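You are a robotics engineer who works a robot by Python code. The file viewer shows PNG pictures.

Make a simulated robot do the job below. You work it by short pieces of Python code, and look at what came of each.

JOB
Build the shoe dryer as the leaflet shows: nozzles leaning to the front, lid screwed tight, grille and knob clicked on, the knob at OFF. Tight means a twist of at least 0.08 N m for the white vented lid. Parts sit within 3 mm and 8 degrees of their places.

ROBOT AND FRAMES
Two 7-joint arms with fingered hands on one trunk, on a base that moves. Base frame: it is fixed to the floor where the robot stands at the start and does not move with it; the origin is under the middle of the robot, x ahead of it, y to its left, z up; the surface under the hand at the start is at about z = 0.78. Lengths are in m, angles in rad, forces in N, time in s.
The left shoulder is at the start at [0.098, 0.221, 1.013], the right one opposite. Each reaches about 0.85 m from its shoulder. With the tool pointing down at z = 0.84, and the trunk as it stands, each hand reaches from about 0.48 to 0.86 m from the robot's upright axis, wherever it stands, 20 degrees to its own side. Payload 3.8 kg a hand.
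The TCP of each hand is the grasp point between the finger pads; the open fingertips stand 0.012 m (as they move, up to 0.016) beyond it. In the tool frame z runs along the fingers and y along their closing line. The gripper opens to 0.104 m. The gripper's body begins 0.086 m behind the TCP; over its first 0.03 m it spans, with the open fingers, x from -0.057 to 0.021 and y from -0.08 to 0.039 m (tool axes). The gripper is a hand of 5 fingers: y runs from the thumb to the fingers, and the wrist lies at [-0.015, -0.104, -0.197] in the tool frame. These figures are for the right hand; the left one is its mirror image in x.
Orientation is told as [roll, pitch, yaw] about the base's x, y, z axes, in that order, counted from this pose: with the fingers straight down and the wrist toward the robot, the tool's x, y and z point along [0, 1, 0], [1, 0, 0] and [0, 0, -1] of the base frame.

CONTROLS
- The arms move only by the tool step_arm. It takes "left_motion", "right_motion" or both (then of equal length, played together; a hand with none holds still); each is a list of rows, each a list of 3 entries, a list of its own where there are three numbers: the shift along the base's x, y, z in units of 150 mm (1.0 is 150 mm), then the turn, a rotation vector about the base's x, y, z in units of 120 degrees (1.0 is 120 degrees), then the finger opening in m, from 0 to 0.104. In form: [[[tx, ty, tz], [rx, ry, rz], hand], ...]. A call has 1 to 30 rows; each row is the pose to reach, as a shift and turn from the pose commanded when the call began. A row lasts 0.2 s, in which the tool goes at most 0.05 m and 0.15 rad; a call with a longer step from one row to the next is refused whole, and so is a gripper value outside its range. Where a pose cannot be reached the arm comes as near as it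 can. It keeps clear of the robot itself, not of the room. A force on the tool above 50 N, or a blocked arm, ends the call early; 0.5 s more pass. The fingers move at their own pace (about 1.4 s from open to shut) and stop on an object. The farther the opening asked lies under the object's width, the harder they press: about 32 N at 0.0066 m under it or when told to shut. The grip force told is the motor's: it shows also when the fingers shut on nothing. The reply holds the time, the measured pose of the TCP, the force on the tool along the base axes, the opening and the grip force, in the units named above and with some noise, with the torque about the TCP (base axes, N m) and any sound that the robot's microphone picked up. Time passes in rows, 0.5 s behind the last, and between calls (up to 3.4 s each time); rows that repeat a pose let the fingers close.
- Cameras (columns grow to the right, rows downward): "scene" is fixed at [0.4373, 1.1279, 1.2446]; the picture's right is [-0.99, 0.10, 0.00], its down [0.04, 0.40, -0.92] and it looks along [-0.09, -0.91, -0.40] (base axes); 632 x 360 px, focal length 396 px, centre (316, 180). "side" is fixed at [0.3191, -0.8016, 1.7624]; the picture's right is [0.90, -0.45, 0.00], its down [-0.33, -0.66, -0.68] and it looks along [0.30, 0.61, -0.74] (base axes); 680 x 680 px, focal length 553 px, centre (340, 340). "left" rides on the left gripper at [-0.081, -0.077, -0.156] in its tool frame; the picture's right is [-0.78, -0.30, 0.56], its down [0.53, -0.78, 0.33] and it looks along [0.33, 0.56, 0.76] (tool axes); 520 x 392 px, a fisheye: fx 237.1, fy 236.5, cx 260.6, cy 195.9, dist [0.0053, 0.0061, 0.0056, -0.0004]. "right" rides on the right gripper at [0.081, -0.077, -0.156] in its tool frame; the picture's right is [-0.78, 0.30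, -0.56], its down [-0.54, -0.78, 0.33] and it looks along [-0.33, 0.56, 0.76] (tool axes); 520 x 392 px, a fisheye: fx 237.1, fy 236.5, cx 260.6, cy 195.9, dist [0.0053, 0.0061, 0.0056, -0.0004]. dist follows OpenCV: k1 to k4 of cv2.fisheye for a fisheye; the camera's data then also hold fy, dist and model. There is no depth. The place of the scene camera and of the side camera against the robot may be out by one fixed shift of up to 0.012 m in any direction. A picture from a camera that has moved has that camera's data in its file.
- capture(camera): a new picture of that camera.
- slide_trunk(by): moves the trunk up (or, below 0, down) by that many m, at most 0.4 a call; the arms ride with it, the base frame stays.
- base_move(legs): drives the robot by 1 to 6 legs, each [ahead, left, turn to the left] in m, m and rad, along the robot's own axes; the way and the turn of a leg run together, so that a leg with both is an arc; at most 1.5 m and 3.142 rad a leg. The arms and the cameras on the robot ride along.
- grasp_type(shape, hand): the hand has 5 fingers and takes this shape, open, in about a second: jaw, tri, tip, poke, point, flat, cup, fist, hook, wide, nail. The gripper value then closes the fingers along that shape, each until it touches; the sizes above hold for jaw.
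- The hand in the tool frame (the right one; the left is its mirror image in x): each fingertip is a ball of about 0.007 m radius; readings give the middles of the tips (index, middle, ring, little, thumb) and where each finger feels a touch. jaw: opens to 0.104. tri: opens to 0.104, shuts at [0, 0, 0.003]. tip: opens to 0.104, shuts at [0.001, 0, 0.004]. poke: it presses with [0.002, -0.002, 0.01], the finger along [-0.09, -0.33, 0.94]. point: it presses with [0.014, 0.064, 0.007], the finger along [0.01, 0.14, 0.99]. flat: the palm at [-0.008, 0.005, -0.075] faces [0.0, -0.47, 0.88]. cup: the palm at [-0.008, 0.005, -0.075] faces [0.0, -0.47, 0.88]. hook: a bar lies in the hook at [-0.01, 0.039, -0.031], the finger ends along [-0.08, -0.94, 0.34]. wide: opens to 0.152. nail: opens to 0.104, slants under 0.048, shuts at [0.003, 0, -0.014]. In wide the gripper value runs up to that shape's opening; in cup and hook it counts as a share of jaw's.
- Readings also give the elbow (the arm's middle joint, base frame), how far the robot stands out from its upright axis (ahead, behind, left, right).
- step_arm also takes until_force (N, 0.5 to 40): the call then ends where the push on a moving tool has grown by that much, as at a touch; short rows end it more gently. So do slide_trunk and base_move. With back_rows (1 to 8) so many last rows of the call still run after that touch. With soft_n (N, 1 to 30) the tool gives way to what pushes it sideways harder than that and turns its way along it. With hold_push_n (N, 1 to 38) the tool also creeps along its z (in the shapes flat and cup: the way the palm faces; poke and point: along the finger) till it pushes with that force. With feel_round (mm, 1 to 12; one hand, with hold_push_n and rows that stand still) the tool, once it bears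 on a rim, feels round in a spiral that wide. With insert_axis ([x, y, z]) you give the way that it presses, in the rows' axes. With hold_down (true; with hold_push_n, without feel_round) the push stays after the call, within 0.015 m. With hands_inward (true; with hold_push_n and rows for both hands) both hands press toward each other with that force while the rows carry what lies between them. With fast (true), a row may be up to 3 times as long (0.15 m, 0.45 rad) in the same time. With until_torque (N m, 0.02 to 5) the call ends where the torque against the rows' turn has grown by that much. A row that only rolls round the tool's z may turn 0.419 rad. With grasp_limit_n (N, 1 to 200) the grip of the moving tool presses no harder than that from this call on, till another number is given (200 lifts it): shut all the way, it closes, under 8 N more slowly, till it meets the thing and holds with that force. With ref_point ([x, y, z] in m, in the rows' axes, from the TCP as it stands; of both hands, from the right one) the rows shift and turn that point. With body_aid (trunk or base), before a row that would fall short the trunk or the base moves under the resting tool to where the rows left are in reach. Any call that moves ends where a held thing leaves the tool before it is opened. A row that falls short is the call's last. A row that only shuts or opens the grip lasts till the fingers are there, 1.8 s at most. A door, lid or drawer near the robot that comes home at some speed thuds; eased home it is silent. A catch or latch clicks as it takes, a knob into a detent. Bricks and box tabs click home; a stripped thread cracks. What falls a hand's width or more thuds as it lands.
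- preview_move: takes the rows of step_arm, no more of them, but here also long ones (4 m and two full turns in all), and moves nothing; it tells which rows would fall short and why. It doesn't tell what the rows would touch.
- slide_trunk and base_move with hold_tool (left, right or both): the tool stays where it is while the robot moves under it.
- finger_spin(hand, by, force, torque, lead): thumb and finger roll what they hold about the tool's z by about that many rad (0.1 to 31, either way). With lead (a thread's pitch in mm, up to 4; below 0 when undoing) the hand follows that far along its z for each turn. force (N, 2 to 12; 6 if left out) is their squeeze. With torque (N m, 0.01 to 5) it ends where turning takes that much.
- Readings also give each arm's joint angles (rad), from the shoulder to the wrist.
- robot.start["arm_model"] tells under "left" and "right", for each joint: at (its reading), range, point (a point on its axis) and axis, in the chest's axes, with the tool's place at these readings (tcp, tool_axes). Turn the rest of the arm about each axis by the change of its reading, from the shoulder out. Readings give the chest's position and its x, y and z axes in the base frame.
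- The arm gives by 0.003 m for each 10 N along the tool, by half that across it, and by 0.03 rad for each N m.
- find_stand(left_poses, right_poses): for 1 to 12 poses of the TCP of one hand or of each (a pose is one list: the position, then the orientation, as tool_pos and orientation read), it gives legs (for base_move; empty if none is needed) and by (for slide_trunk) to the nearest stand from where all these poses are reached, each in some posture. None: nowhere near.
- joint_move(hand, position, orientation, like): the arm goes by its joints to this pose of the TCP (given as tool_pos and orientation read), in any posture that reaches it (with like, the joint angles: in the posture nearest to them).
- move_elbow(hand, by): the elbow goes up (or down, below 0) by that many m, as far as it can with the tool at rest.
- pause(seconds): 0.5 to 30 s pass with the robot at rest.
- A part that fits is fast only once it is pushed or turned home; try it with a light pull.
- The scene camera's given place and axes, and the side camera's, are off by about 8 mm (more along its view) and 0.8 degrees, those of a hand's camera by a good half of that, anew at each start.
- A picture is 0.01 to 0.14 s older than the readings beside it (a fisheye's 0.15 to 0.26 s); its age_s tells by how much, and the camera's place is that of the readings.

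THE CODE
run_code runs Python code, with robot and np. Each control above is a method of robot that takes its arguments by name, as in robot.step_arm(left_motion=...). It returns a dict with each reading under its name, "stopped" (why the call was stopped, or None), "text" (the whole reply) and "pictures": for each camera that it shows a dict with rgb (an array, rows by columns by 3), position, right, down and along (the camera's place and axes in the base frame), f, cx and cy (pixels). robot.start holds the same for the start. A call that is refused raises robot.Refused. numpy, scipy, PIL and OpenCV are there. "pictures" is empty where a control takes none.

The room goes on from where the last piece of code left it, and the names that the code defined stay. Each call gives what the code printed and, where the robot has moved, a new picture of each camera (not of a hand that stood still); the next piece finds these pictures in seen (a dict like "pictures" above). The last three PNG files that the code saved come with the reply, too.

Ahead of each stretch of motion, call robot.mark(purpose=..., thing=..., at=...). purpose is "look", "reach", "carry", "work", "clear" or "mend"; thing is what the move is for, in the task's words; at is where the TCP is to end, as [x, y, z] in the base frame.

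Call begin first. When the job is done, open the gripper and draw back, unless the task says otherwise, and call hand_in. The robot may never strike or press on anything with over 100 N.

Request:
begin()

```text
The code runs in /workdir/runs/start0.
time: 0.0
left_tool_pos: [0.3584, 0.4758, 1.1035]
left_orientation: [0.001, -0.002, 0.0]
left_ft_force: [0.5, -1.1, -0.1]
left_torque: [-0.01, -0.02, -0.01]
left_opening: 0.1036
left_finger_force: 0.1
left_shape: jaw
left_fingertips: [[-0.0065, 0.0579, 0.0032], [0.0107, 0.0591, 0.0042], [0.0277, 0.0596, 0.0003], [0.0429, 0.0568, -0.0191], [0.0008, -0.059, 0.0023]]
left_joint angles: [0.002, 1.466, 1.4, 1.834, 1.628, -2.011, 0.178]
left_elbow: [0.102, 0.5168, 1.0124]
right_tool_pos: [0.4262, 0.0611, 1.0898]
right_orientation: [0.0, 0.0, 0.0]
right_ft_force: [0.5, -0.2, -0.4]
right_torque: [0.01, -0.01, -0.02]
right_opening: 0.1034
right_finger_force: 0.0
right_shape: jaw
right_fingertips: [[0.0062, 0.0583, 0.0028], [-0.0116, 0.0593, 0.0043], [-0.0277, 0.0594, 0.0005], [-0.0425, 0.057, -0.0186], [0.0003, -0.0595, 0.0014]]
right_joint angles: [2.314, 0.185, -1.121, 1.749, -1.723, 2.005, -1.662]
right_elbow: [0.3571, -0.2475, 1.147]
trunk travel left (down, up): [-0.109, 0.347]
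robot x, y, heading: [-0.0035, 0.0003, -0.004]
stands out: [0.502, 0.316, 0.57, 0.312]
chest position: [0.0594, 0.0012, 1.0245]
chest axes: [[0.9511, 0.0, -0.3089], [0.0, 1.0, -0.0001], [0.3089, 0.0001, 0.9511]]
at 0 s; pictures: scene, right, left, side
```

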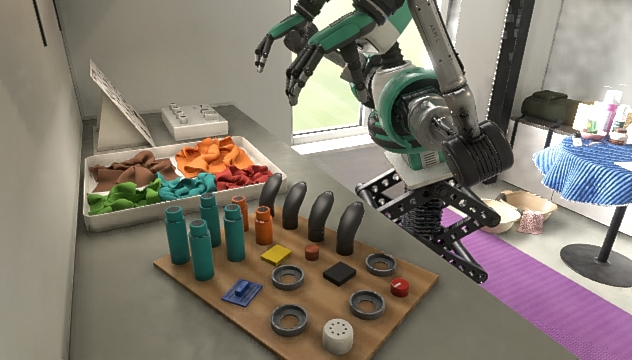

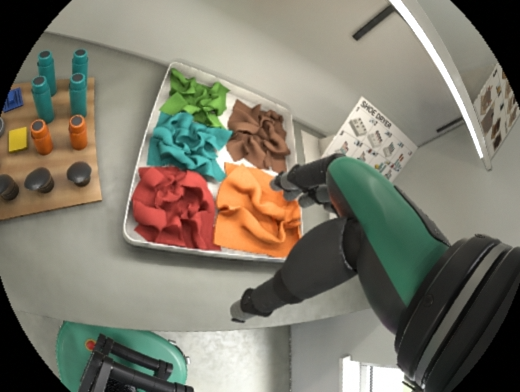

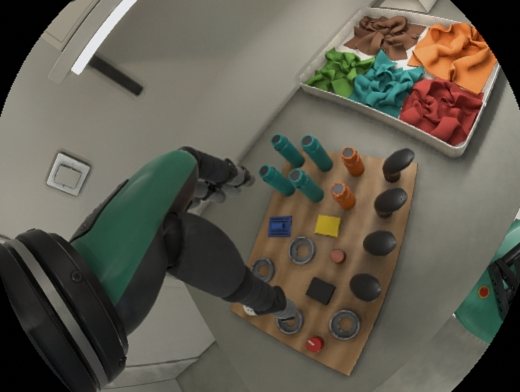

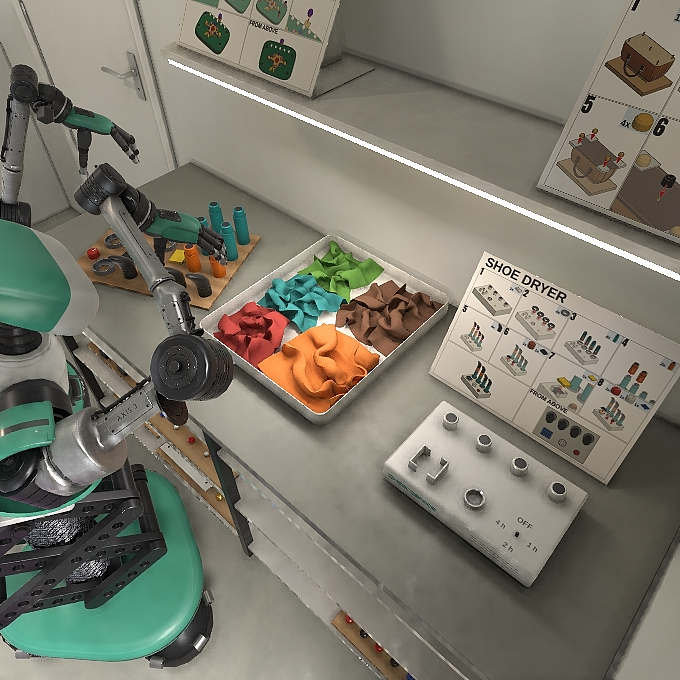

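```python
from PIL import Image
import cv2, os
print(os.getcwd())
print(robot.start.keys())
P=robot.start['pictures']
for k,v in P.items():
    print(k,{a:(b if a!='rgb' else b.shape) for a,b in v.items()})
def crop(img,box,s,name):
    im=Image.fromarray(np.asarray(img).astype(np.uint8)).crop(box)
    im=im.resize((int(im.width*s),int(im.height*s)),Image.LANCZOS); im.save(name)
crop(P['side']['rgb'],(420,240,680,500),4,'a.png')
crop(P['side']['rgb'],(370,390,600,600),4,'b.png')
crop(P['scene']['rgb'],(140,160,450,360),4,'c.png')
print(robot.start['arm_model'])
```

```text
/workdir/runs/start0
dict_keys(['stopped', 'text', 'time', 'left_tool_pos', 'left_orientation', 'left_ft_force', 'left_torque', 'left_opening', 'left_finger_force', 'left_shape', 'left_fingertips', 'left_joint angles', 'left_elbow', 'right_tool_pos', 'right_orientation', 'right_ft_force', 'right_torque', 'right_opening', 'right_finger_force', 'right_shape', 'right_fingertips', 'right_joint angles', 'right_elbow', 'trunk travel left (down, up)', 'robot x, y, heading', 'stands out', 'chest position', 'chest axes', 'pictures', 'arm_model'])
scene {'position': array([0.4373, 1.1279, 1.2446]), 'right': array([-0.9948,  0.1015,  0.    ]), 'down': array([ 0.0403,  0.3955, -0.9176]), 'along': array([-0.0931, -0.9128, -0.3975]), 'f': 395.7, 'cx': 316.0, 'cy': 180.0, 'age_s': 0.069, 'rgb': (360, 632, 3)}
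right {'position': array([0.3472, 0.1451, 1.2441]), 'right': array([ 0.2965, -0.7759,  0.5569]), 'down': array([-0.777 , -0.535 , -0.3318]), 'along': array([ 0.5554, -0.3344, -0.7614]), 'f': 237.1, 'cx': 260.6, 'cy': 195.9, 'fy': 236.5, 'dist': array([ 0.0053,  0.0061,  0.0056, -0.0004]), 'model': 'fisheye', 'age_s': 0.183, 'rgb': (392, 520, 3)}
left {'position': array([0.2811, 0.3952, 1.259 ]), 'right': array([-0.298 , -0.7761, -0.5558]), 'down': array([-0.7758,  0.5362, -0.3328]), 'along': array([ 0.5563,  0.3319, -0.7618]), 'f': 237.1, 'cx': 260.6, 'cy': 195.9, 'fy': 236.5, 'dist': array([ 0.0053,  0.0061,  0.0056, -0.0004]), 'model': 'fisheye', 'age_s': 0.192, 'rgb': (392, 520, 3)}
side {'position': array([ 0.3191, -0.8016,  1.7624]), 'right': array([ 0.8951, -0.4459,  0.    ]), 'down': array([-0.3278, -0.658 , -0.6779]), 'along': array([ 0.3023,  0.6068, -0.7351]), 'f': 553.1, 'cx': 340.0, 'cy': 340.0, 'age_s': 0.082, 'rgb': (680, 680, 3)}
{'left': {'at': [0.00192, 1.4666, 1.39906, 1.83417, 1.62874, -2.0101, 0.17733], 'range': [[-1.15192, 2.96706], [-0.40143, 2.56563], [-2.56563, 2.56563], [0.03491, 2.51327], [-2.86234, 2.86234], [-2.00713, 2.00713], [-3.00197, 3.00197]], 'point': [[0.0396, 0.1519, 0.0002], [0.0396, 0.221, 0.0002], [0.0397, 0.3081, -0.0089], [0.0447, 0.5144, -0.0011], [0.0631, 0.5268, 0.1056], [0.0994, 0.4911, 0.3228], [0.1444, 0.4911, 0.2912]], 'axis': [[0.0, -1.0, -0.0001], [1.0, 0.0, 0.0023], [-0.0002, -0.9946, 0.104], [0.9857, -0.0177, -0.1677], [-0.1627, 0.16, -0.9736], [-0.1011, -0.9843, -0.1449], [-0.8191, -0.0003, 0.5737]], 'slides': [False, False, False, False, False, False, False], 'tcp': [0.2596, 0.4762, 0.1674], 'tool_axes': [[-0.0001, 1.0, 0.0004], [0.9511, -0.0001, 0.3089], [0.3089, 0.0004, -0.9511]]}, 'right': {'at': [2.315, 0.1857, -1.1198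, 1.74812, -1.72299, 2.00556, -1.66155], 'range': [[-1.15192, 2.96706], [-0.40143, 2.56563], [-2.56563, 2.56563], [0.03491, 2.51327], [-2.86234, 2.86234], [-2.00713, 2.00713], [-3.00197, 3.00197]], 'point': [[0.0397, -0.1522, 0.0002], [0.0397, -0.2212, 0.0002], [0.103, -0.2374, 0.0585], [0.2456, -0.249, 0.2074], [0.2345, -0.155, 0.2615], [0.168, 0.0465, 0.3304], [0.2131, 0.0465, 0.2988]], 'axis': [[0.0, -1.0, -0.0001], [0.6776, 0.0001, -0.7354], [0.7228, -0.1847, 0.6659], [-0.669, -0.4284, 0.6073], [-0.298, 0.9032, 0.3089], [-0.5716, 0.0904, -0.8155], [0.8189, 0.0002, -0.574]], 'slides': [False, False, False, False, False, False, False], 'tcp': [0.3282, 0.0615, 0.175], 'tool_axes': [[-0.0003, 1.0, -0.0001], [0.9512, 0.0003, 0.3086], [0.3086, 0.0, -0.9512]]}}
at 0 s; pictures: a.png, b.png, c.png
```

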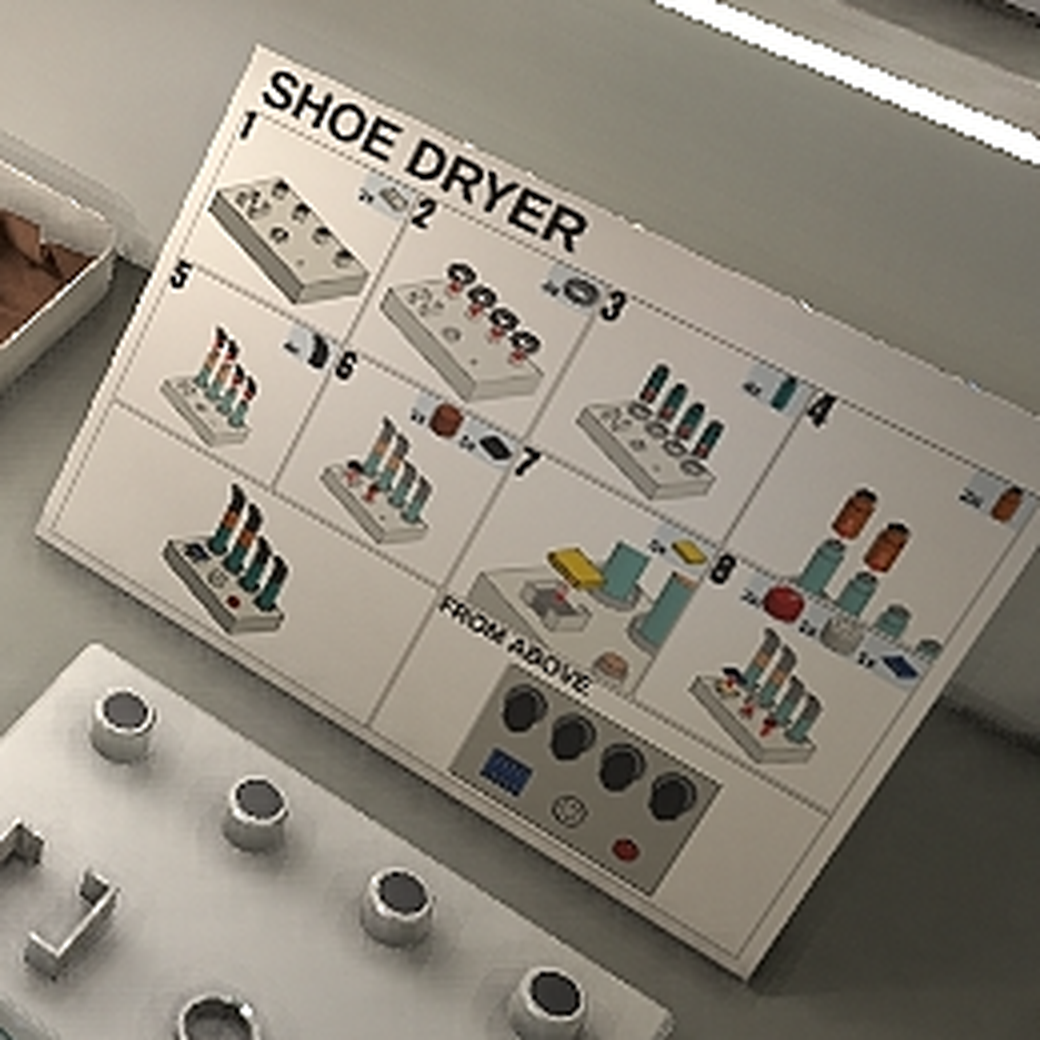

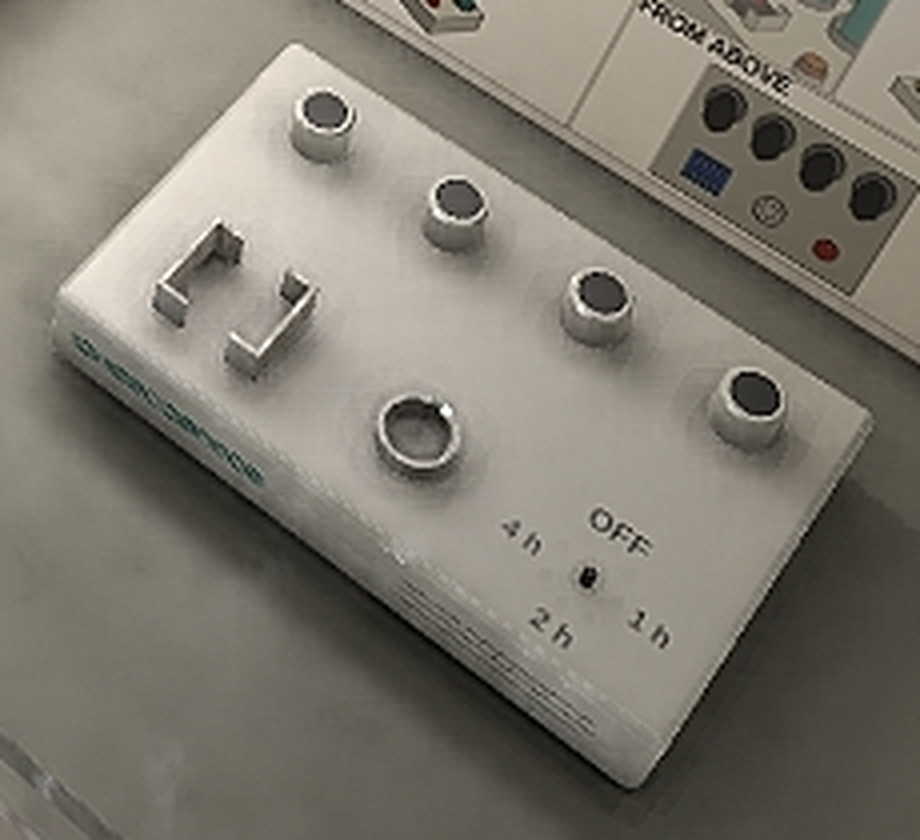

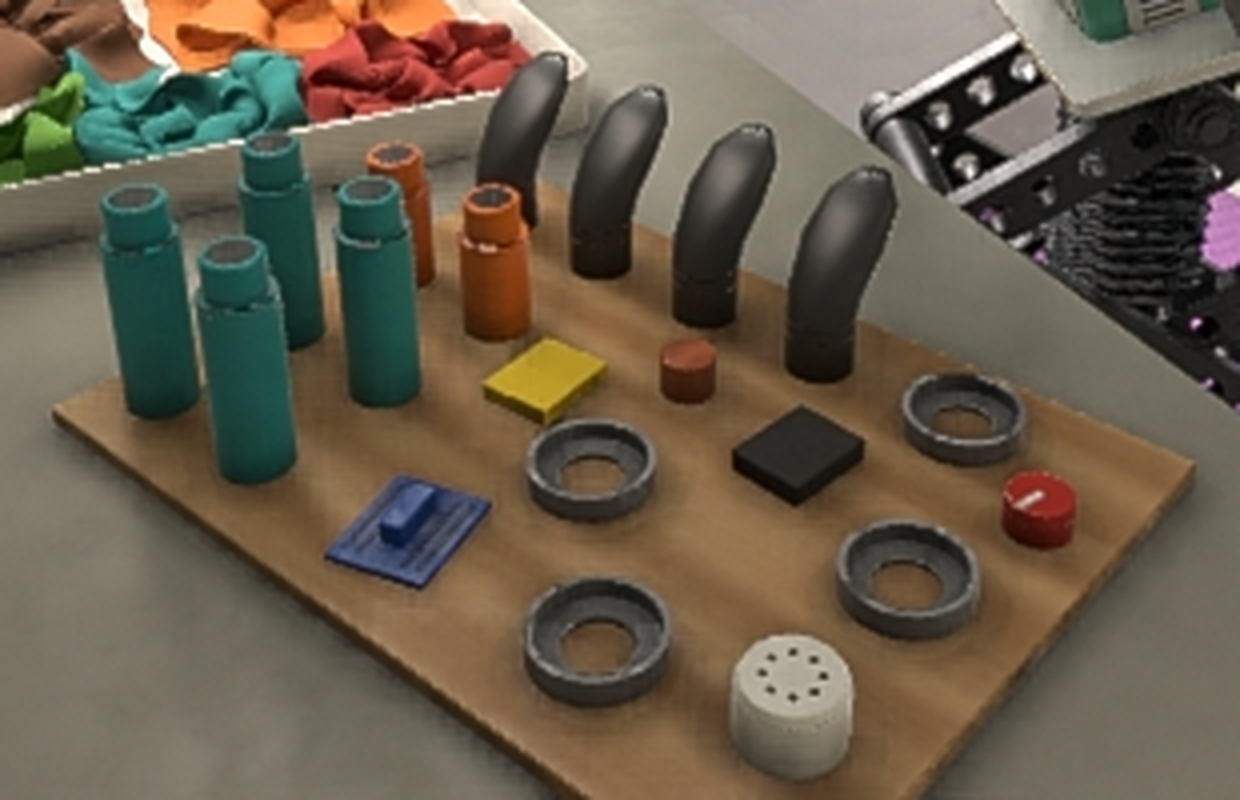

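```python
import time
def avgcap(cam,n=8):
    ims=[];p=None
    for i in range(n):
        r=robot.capture(camera=cam); p=r['pictures'][cam]; ims.append(p['rgb'].astype(float))
    q=dict(p); q['rgb']=np.mean(ims,0); return q
t=time.time()
S0=avgcap('side',10); C0=avgcap('scene',10)
print(time.time()-t)
src=np.float32([[420+258/4,240+45/4],[420+260+ 1,240+415/4],[420+750/4,240+980/4],[420+38/4,240+530/4]])
# top right corner is outside the picture
src[1]=[690,347]
dst=np.float32([[0,0],[1600,0],[1600,1130],[0,1130]])
H=cv2.getPerspectiveTransform(src,dst)
o=cv2.warpPerspective(S0['rgb'].astype(np.float32),H,(1600,1130),flags=cv2.INTER_CUBIC)
Image.fromarray(np.clip(o*1.25,0,255).astype(np.uint8)).save('a.png')
crop(S0['rgb'],(0,0,680,680),2,'b.png')
crop(C0['rgb'],(0,0,632,360),2.5,'c.png')
```

```text
21.696865797042847
at 0 s; pictures: a.png, b.png, c.png
```

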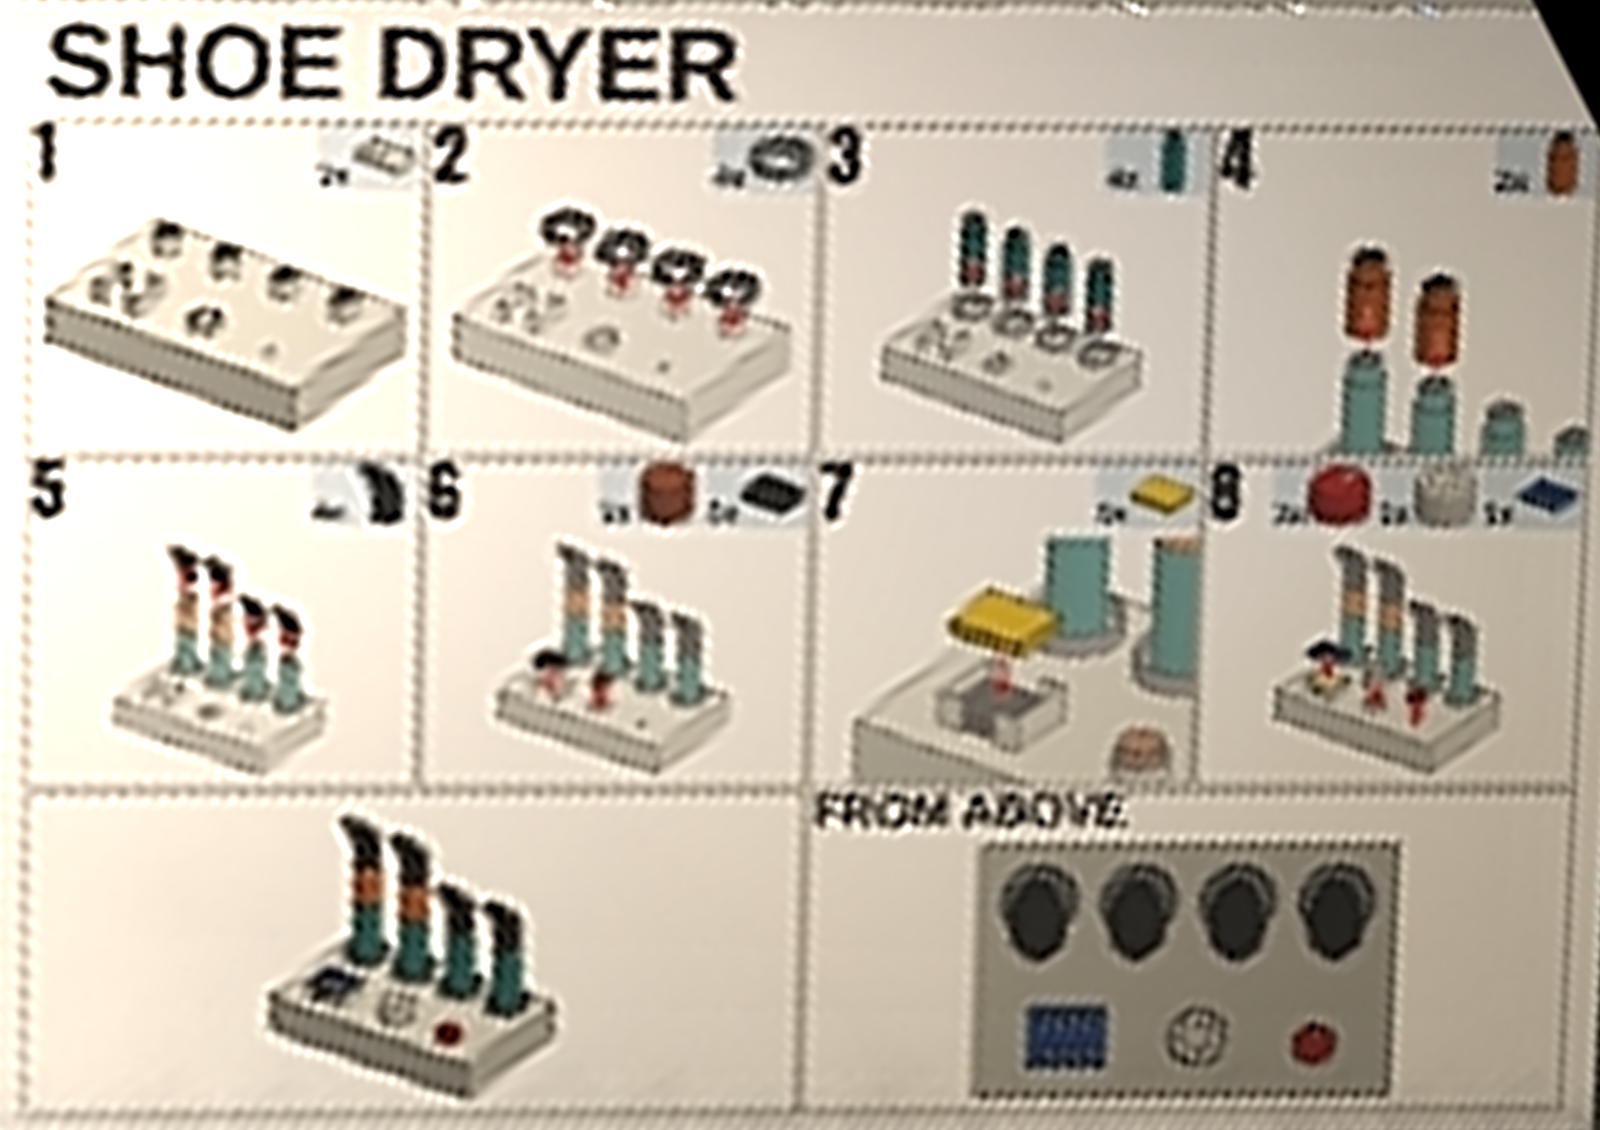

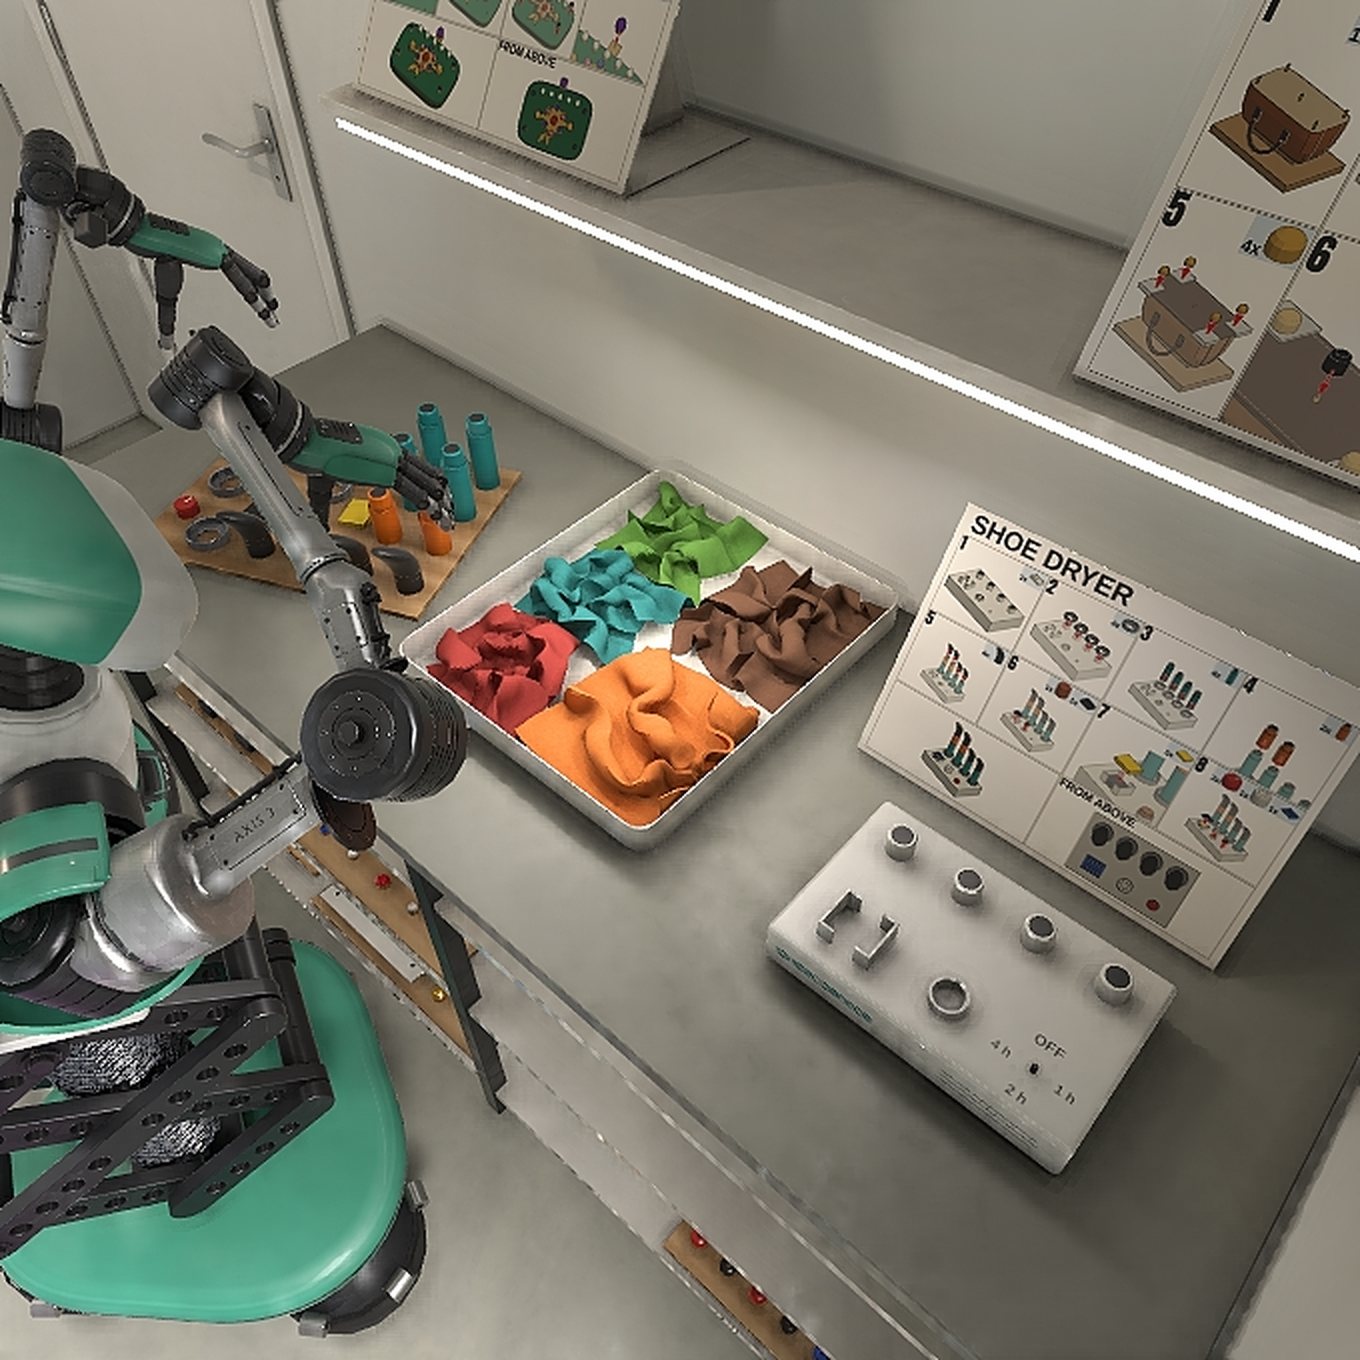

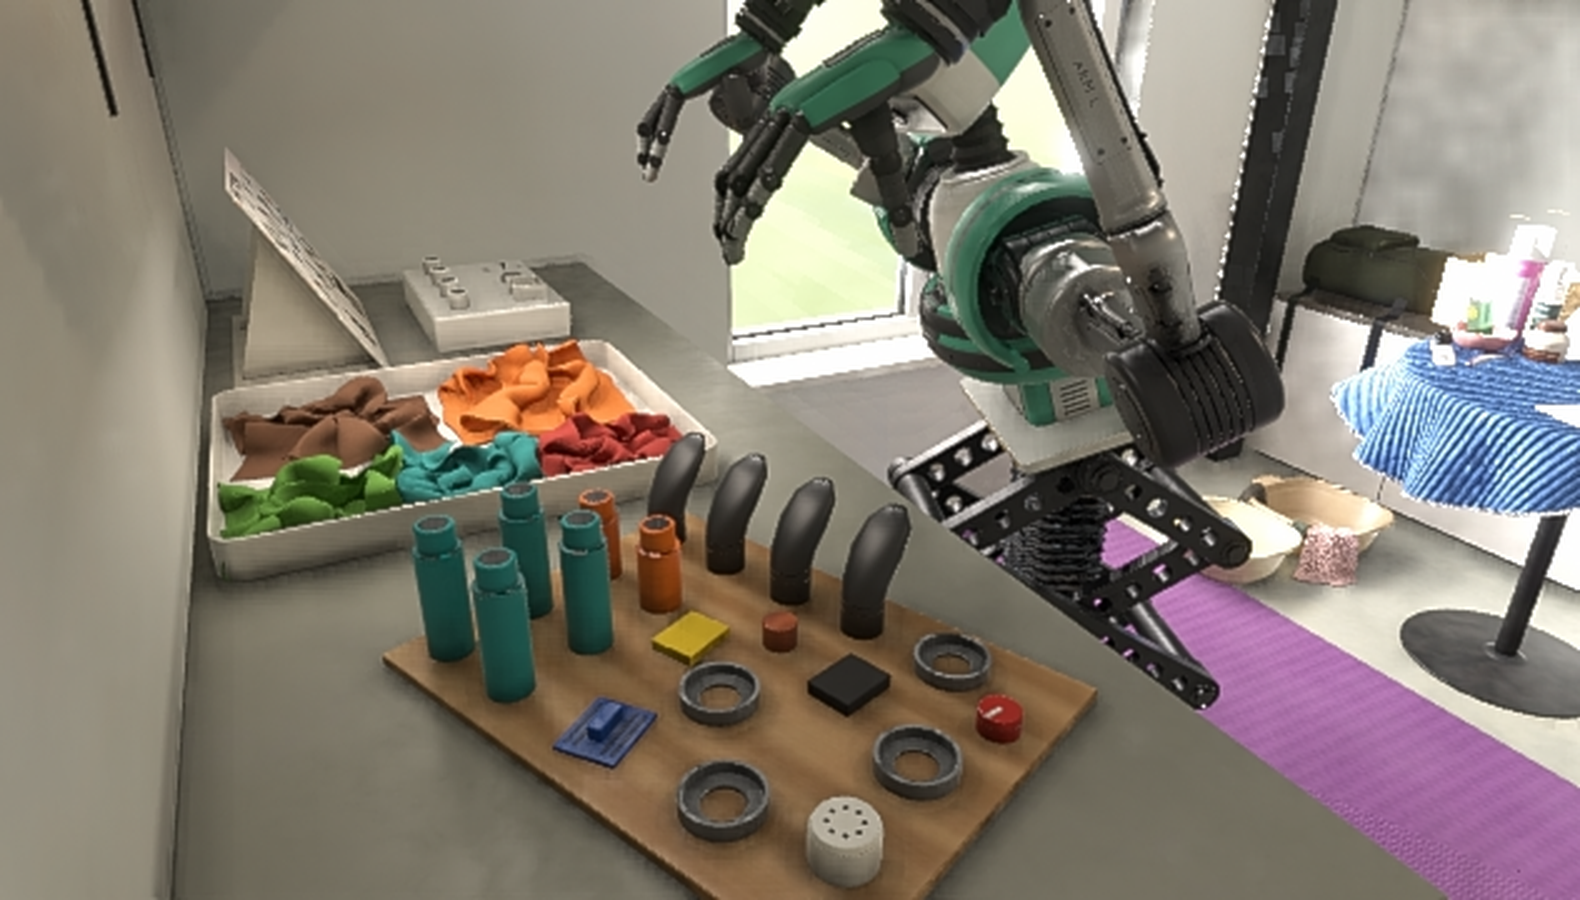

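```python
from scipy.spatial.transform import Rotation as Rot
from scipy.optimize import least_squares
np.set_printoptions(precision=4,suppress=True,linewidth=160)
def camR(c):
    R=np.array([c['right'],c['down'],c['along']],float).T
    u,s,vt=np.linalg.svd(R); return u@vt
def proj(c,X):
    X=np.asarray(X,float); d=(X-np.asarray(c['position']))@camR(c)
    if c.get('model')=='fisheye':
        r=np.hypot(d[...,0],d[...,1]); th=np.arctan2(r,d[...,2]); k=c['dist']
        td=th*(1+k[0]*th**2+k[1]*th**4+k[2]*th**6+k[3]*th**8); s=td/np.maximum(r,1e-12)
        return np.stack([c['f']*d[...,0]*s+c['cx'],c['fy']*d[...,1]*s+c['cy']],-1)
    return np.stack([c['f']*d[...,0]/d[...,2]+c['cx'],c['f']*d[...,1]/d[...,2]+c['cy']],-1)
def ray(c,uv):
    uv=np.asarray(uv,float)
    if c.get('model')=='fisheye':
        x=(uv[...,0]-c['cx'])/c['f']; y=(uv[...,1]-c['cy'])/c['fy']; td=np.hypot(x,y); th=td.copy(); k=c['dist']
        for i in range(20): th=td/(1+k[0]*th**2+k[1]*th**4+k[2]*th**6+k[3]*th**8)
        s=np.sin(th)/np.maximum(td,1e-12); d=np.stack([x*s,y*s,np.cos(th)],-1)
    else:
        d=np.stack([(uv[...,0]-c['cx'])/c['f'],(uv[...,1]-c['cy'])/c['f'],np.ones(uv.shape[:-1])],-1); d/=np.linalg.norm(d,axis=-1,keepdims=True)
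    return d@camR(c).T
def onz(c,uv,z):
    d=ray(c,uv); p=np.asarray(c['position']); t=(z-p[2])/d[...,2]; return p+d*t[...,None]
def tri(obs):
    A=np.zeros((3,3));b=np.zeros(3)
    for c,uv in obs:
        d=ray(c,uv); M=np.eye(3)-np.outer(d,d); A+=M; b+=M@np.asarray(c['position'])
    X=np.linalg.solve(A,b); return X,[np.round(proj(c,X)-np.array(uv),1) for c,uv in obs]
def topdown(c,z,x0,x1,y0,y1,res=0.001,grid=0.05,name=None):
    xs=np.arange(x1,x0,-res); ys=np.arange(y1,y0,-res)
    X,Y=np.meshgrid(xs,ys,indexing='ij'); uv=proj(c,np.stack([X,Y,np.full_like(X,z)],-1)).astype(np.float32)
    o=cv2.remap(np.asarray(c['rgb']).astype(np.float32),uv[...,0]-0.5,uv[...,1]-0.5,cv2.INTER_CUBIC)
    o=np.ascontiguousarray(np.clip(o,0,255).astype(np.uint8))
    if grid:
        for x in np.arange(np.ceil(x0/grid)*grid,x1,grid):
            r=int(round((x1-x)/res)); cv2.line(o,(0,r),(o.shape[1],r),(255,255,0),1); cv2.putText(o,'%.2f'%x,(2,r-2),0,0.4,(255,255,255),1)
        for y in np.arange(np.ceil(y0/grid)*grid,y1,grid):
            r=int(round((y1-y)/res)); cv2.line(o,(r,0),(r,o.shape[0]),(255,255,0),1); cv2.putText(o,'%.2f'%y,(r+2,12),0,0.4,(255,255,255),1)
    if name: Image.fromarray(o).save(name)
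    return o
topdown(S0,0.78,0.0,1.2,-0.8,0.9,0.0012,0.1,'a.png')
topdown(C0,0.788,0.2,0.85,0.2,0.8,0.0006,0.05,'b.png')
L0=avgcap('left',4); R0=avgcap('right',4)
topdown(L0,0.788,0.2,0.85,0.2,0.8,0.0006,0.05,'c.png')
```

```text
at 0 s; pictures: a.png, b.png, c.png
```

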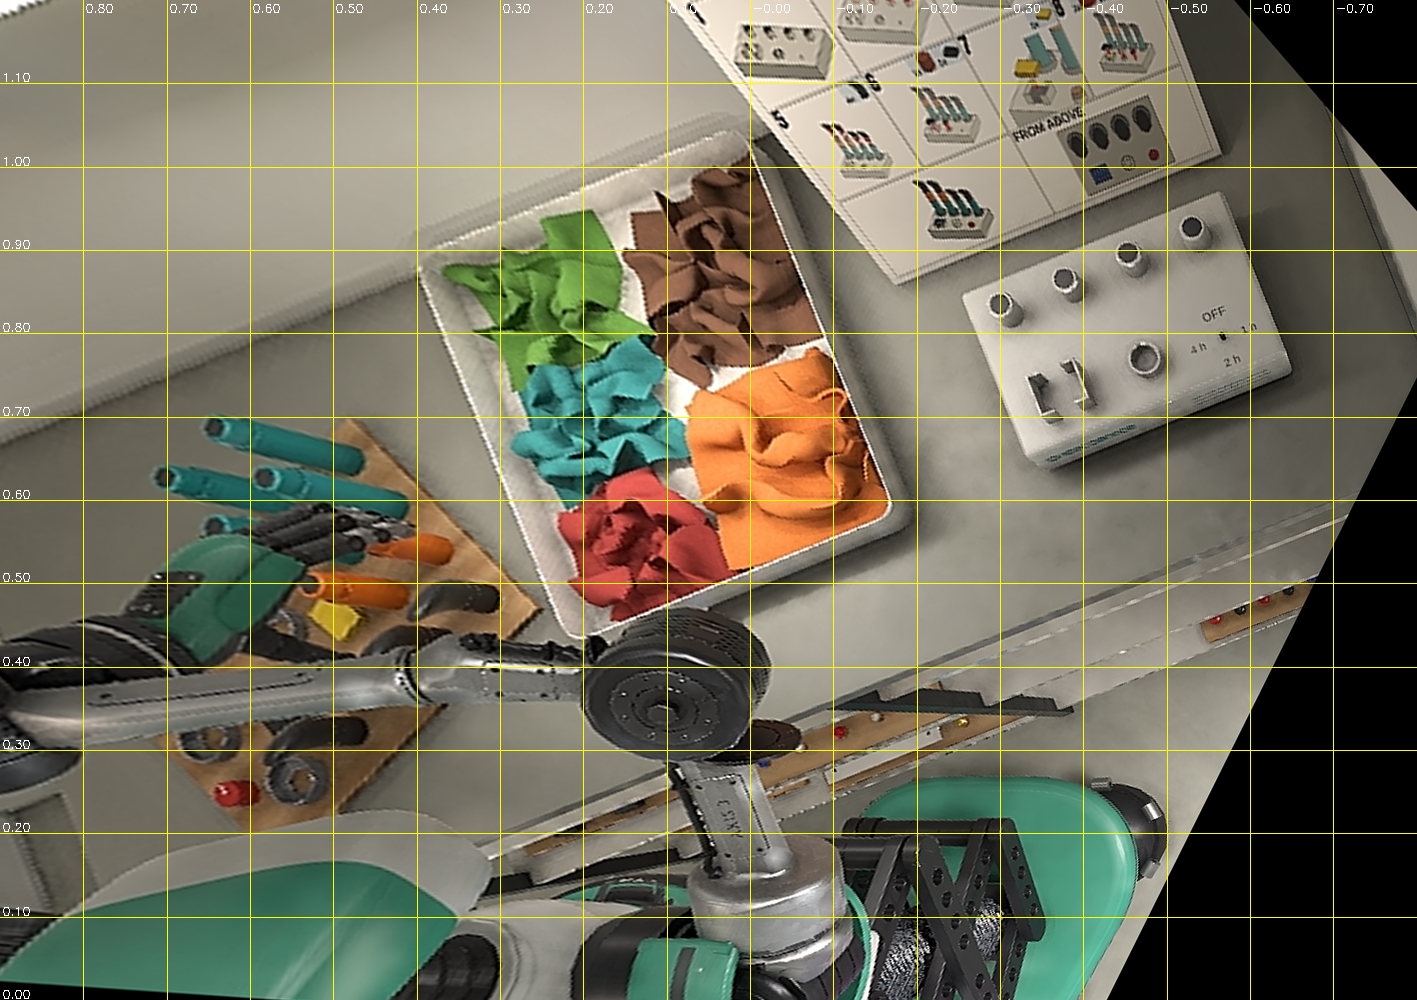

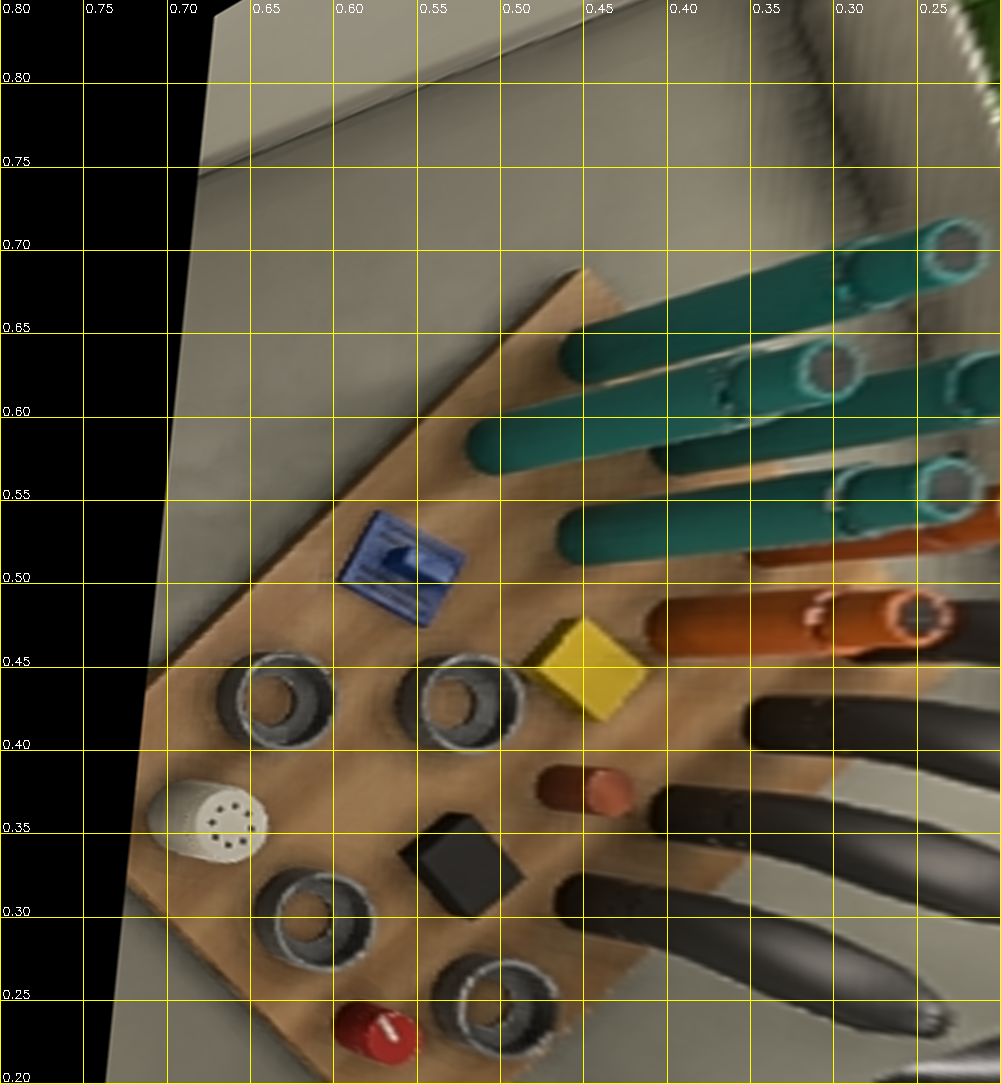

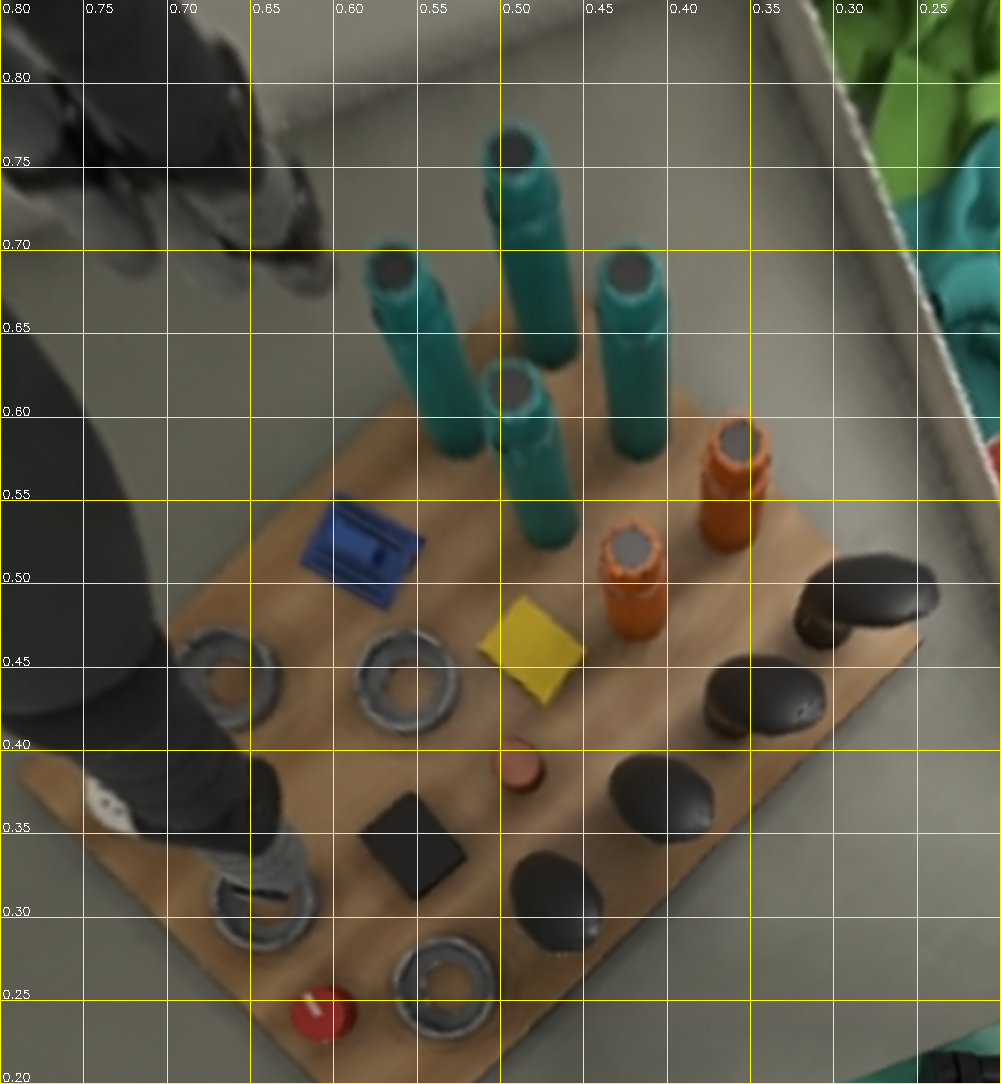

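```python
crop(L0['rgb'],(0,0,520,392),3,'a.png')
crop(R0['rgb'],(0,0,520,392),3,'b.png')
print(tri([(L0,(76,71)),(S0,(168.5,61))]))
print(tri([(R0,(486,160)),(S0,(680,277))]))
for z in (1.25,1.3,1.35):
    print(z,onz(S0,[[168.5,61],[680,277]],z),onz(R0,[[405,3],[450,75],[486,160]],z),onz(L0,[[76,71],[130,3]],z))
```

```text
(array([0.555 , 0.5407, 1.2756]), [array([2.6, 0.1]), array([-0.8, -1.4])])
(array([ 0.9402, -0.5191,  1.2931]), [array([ 1.3, -2.4]), array([-2.3,  7. ])])
1.25 [[ 0.5669  0.602   1.25  ]
 [ 1.0121 -0.4841  1.25  ]] [[0.4084 0.1319 1.25  ]
 [0.4198 0.1039 1.25  ]
 [0.4306 0.0506 1.25  ]] [[0.1538 0.3269 1.25  ]
 [0.1154 0.3649 1.25  ]]
1.3 [[ 0.5427  0.465   1.3   ]
 [ 0.9445 -0.5151  1.3   ]] [[ 0.9267  0.0199  1.3   ]
 [ 1.0351 -0.2452  1.3   ]
 [ 1.137  -0.7501  1.3   ]] [[0.8608 0.7064 1.3   ]
 [1.036  0.5331 1.3   ]]
1.35 [[ 0.5185  0.3281  1.35  ]
 [ 0.8769 -0.5461  1.35  ]] [[ 1.4451 -0.092   1.35  ]
 [ 1.6504 -0.5943  1.35  ]
 [ 1.8434 -1.5507  1.35  ]] [[1.5678 1.0859 1.35  ]
 [1.9565 0.7012 1.35  ]]
at 0 s; pictures: a.png, b.png
```

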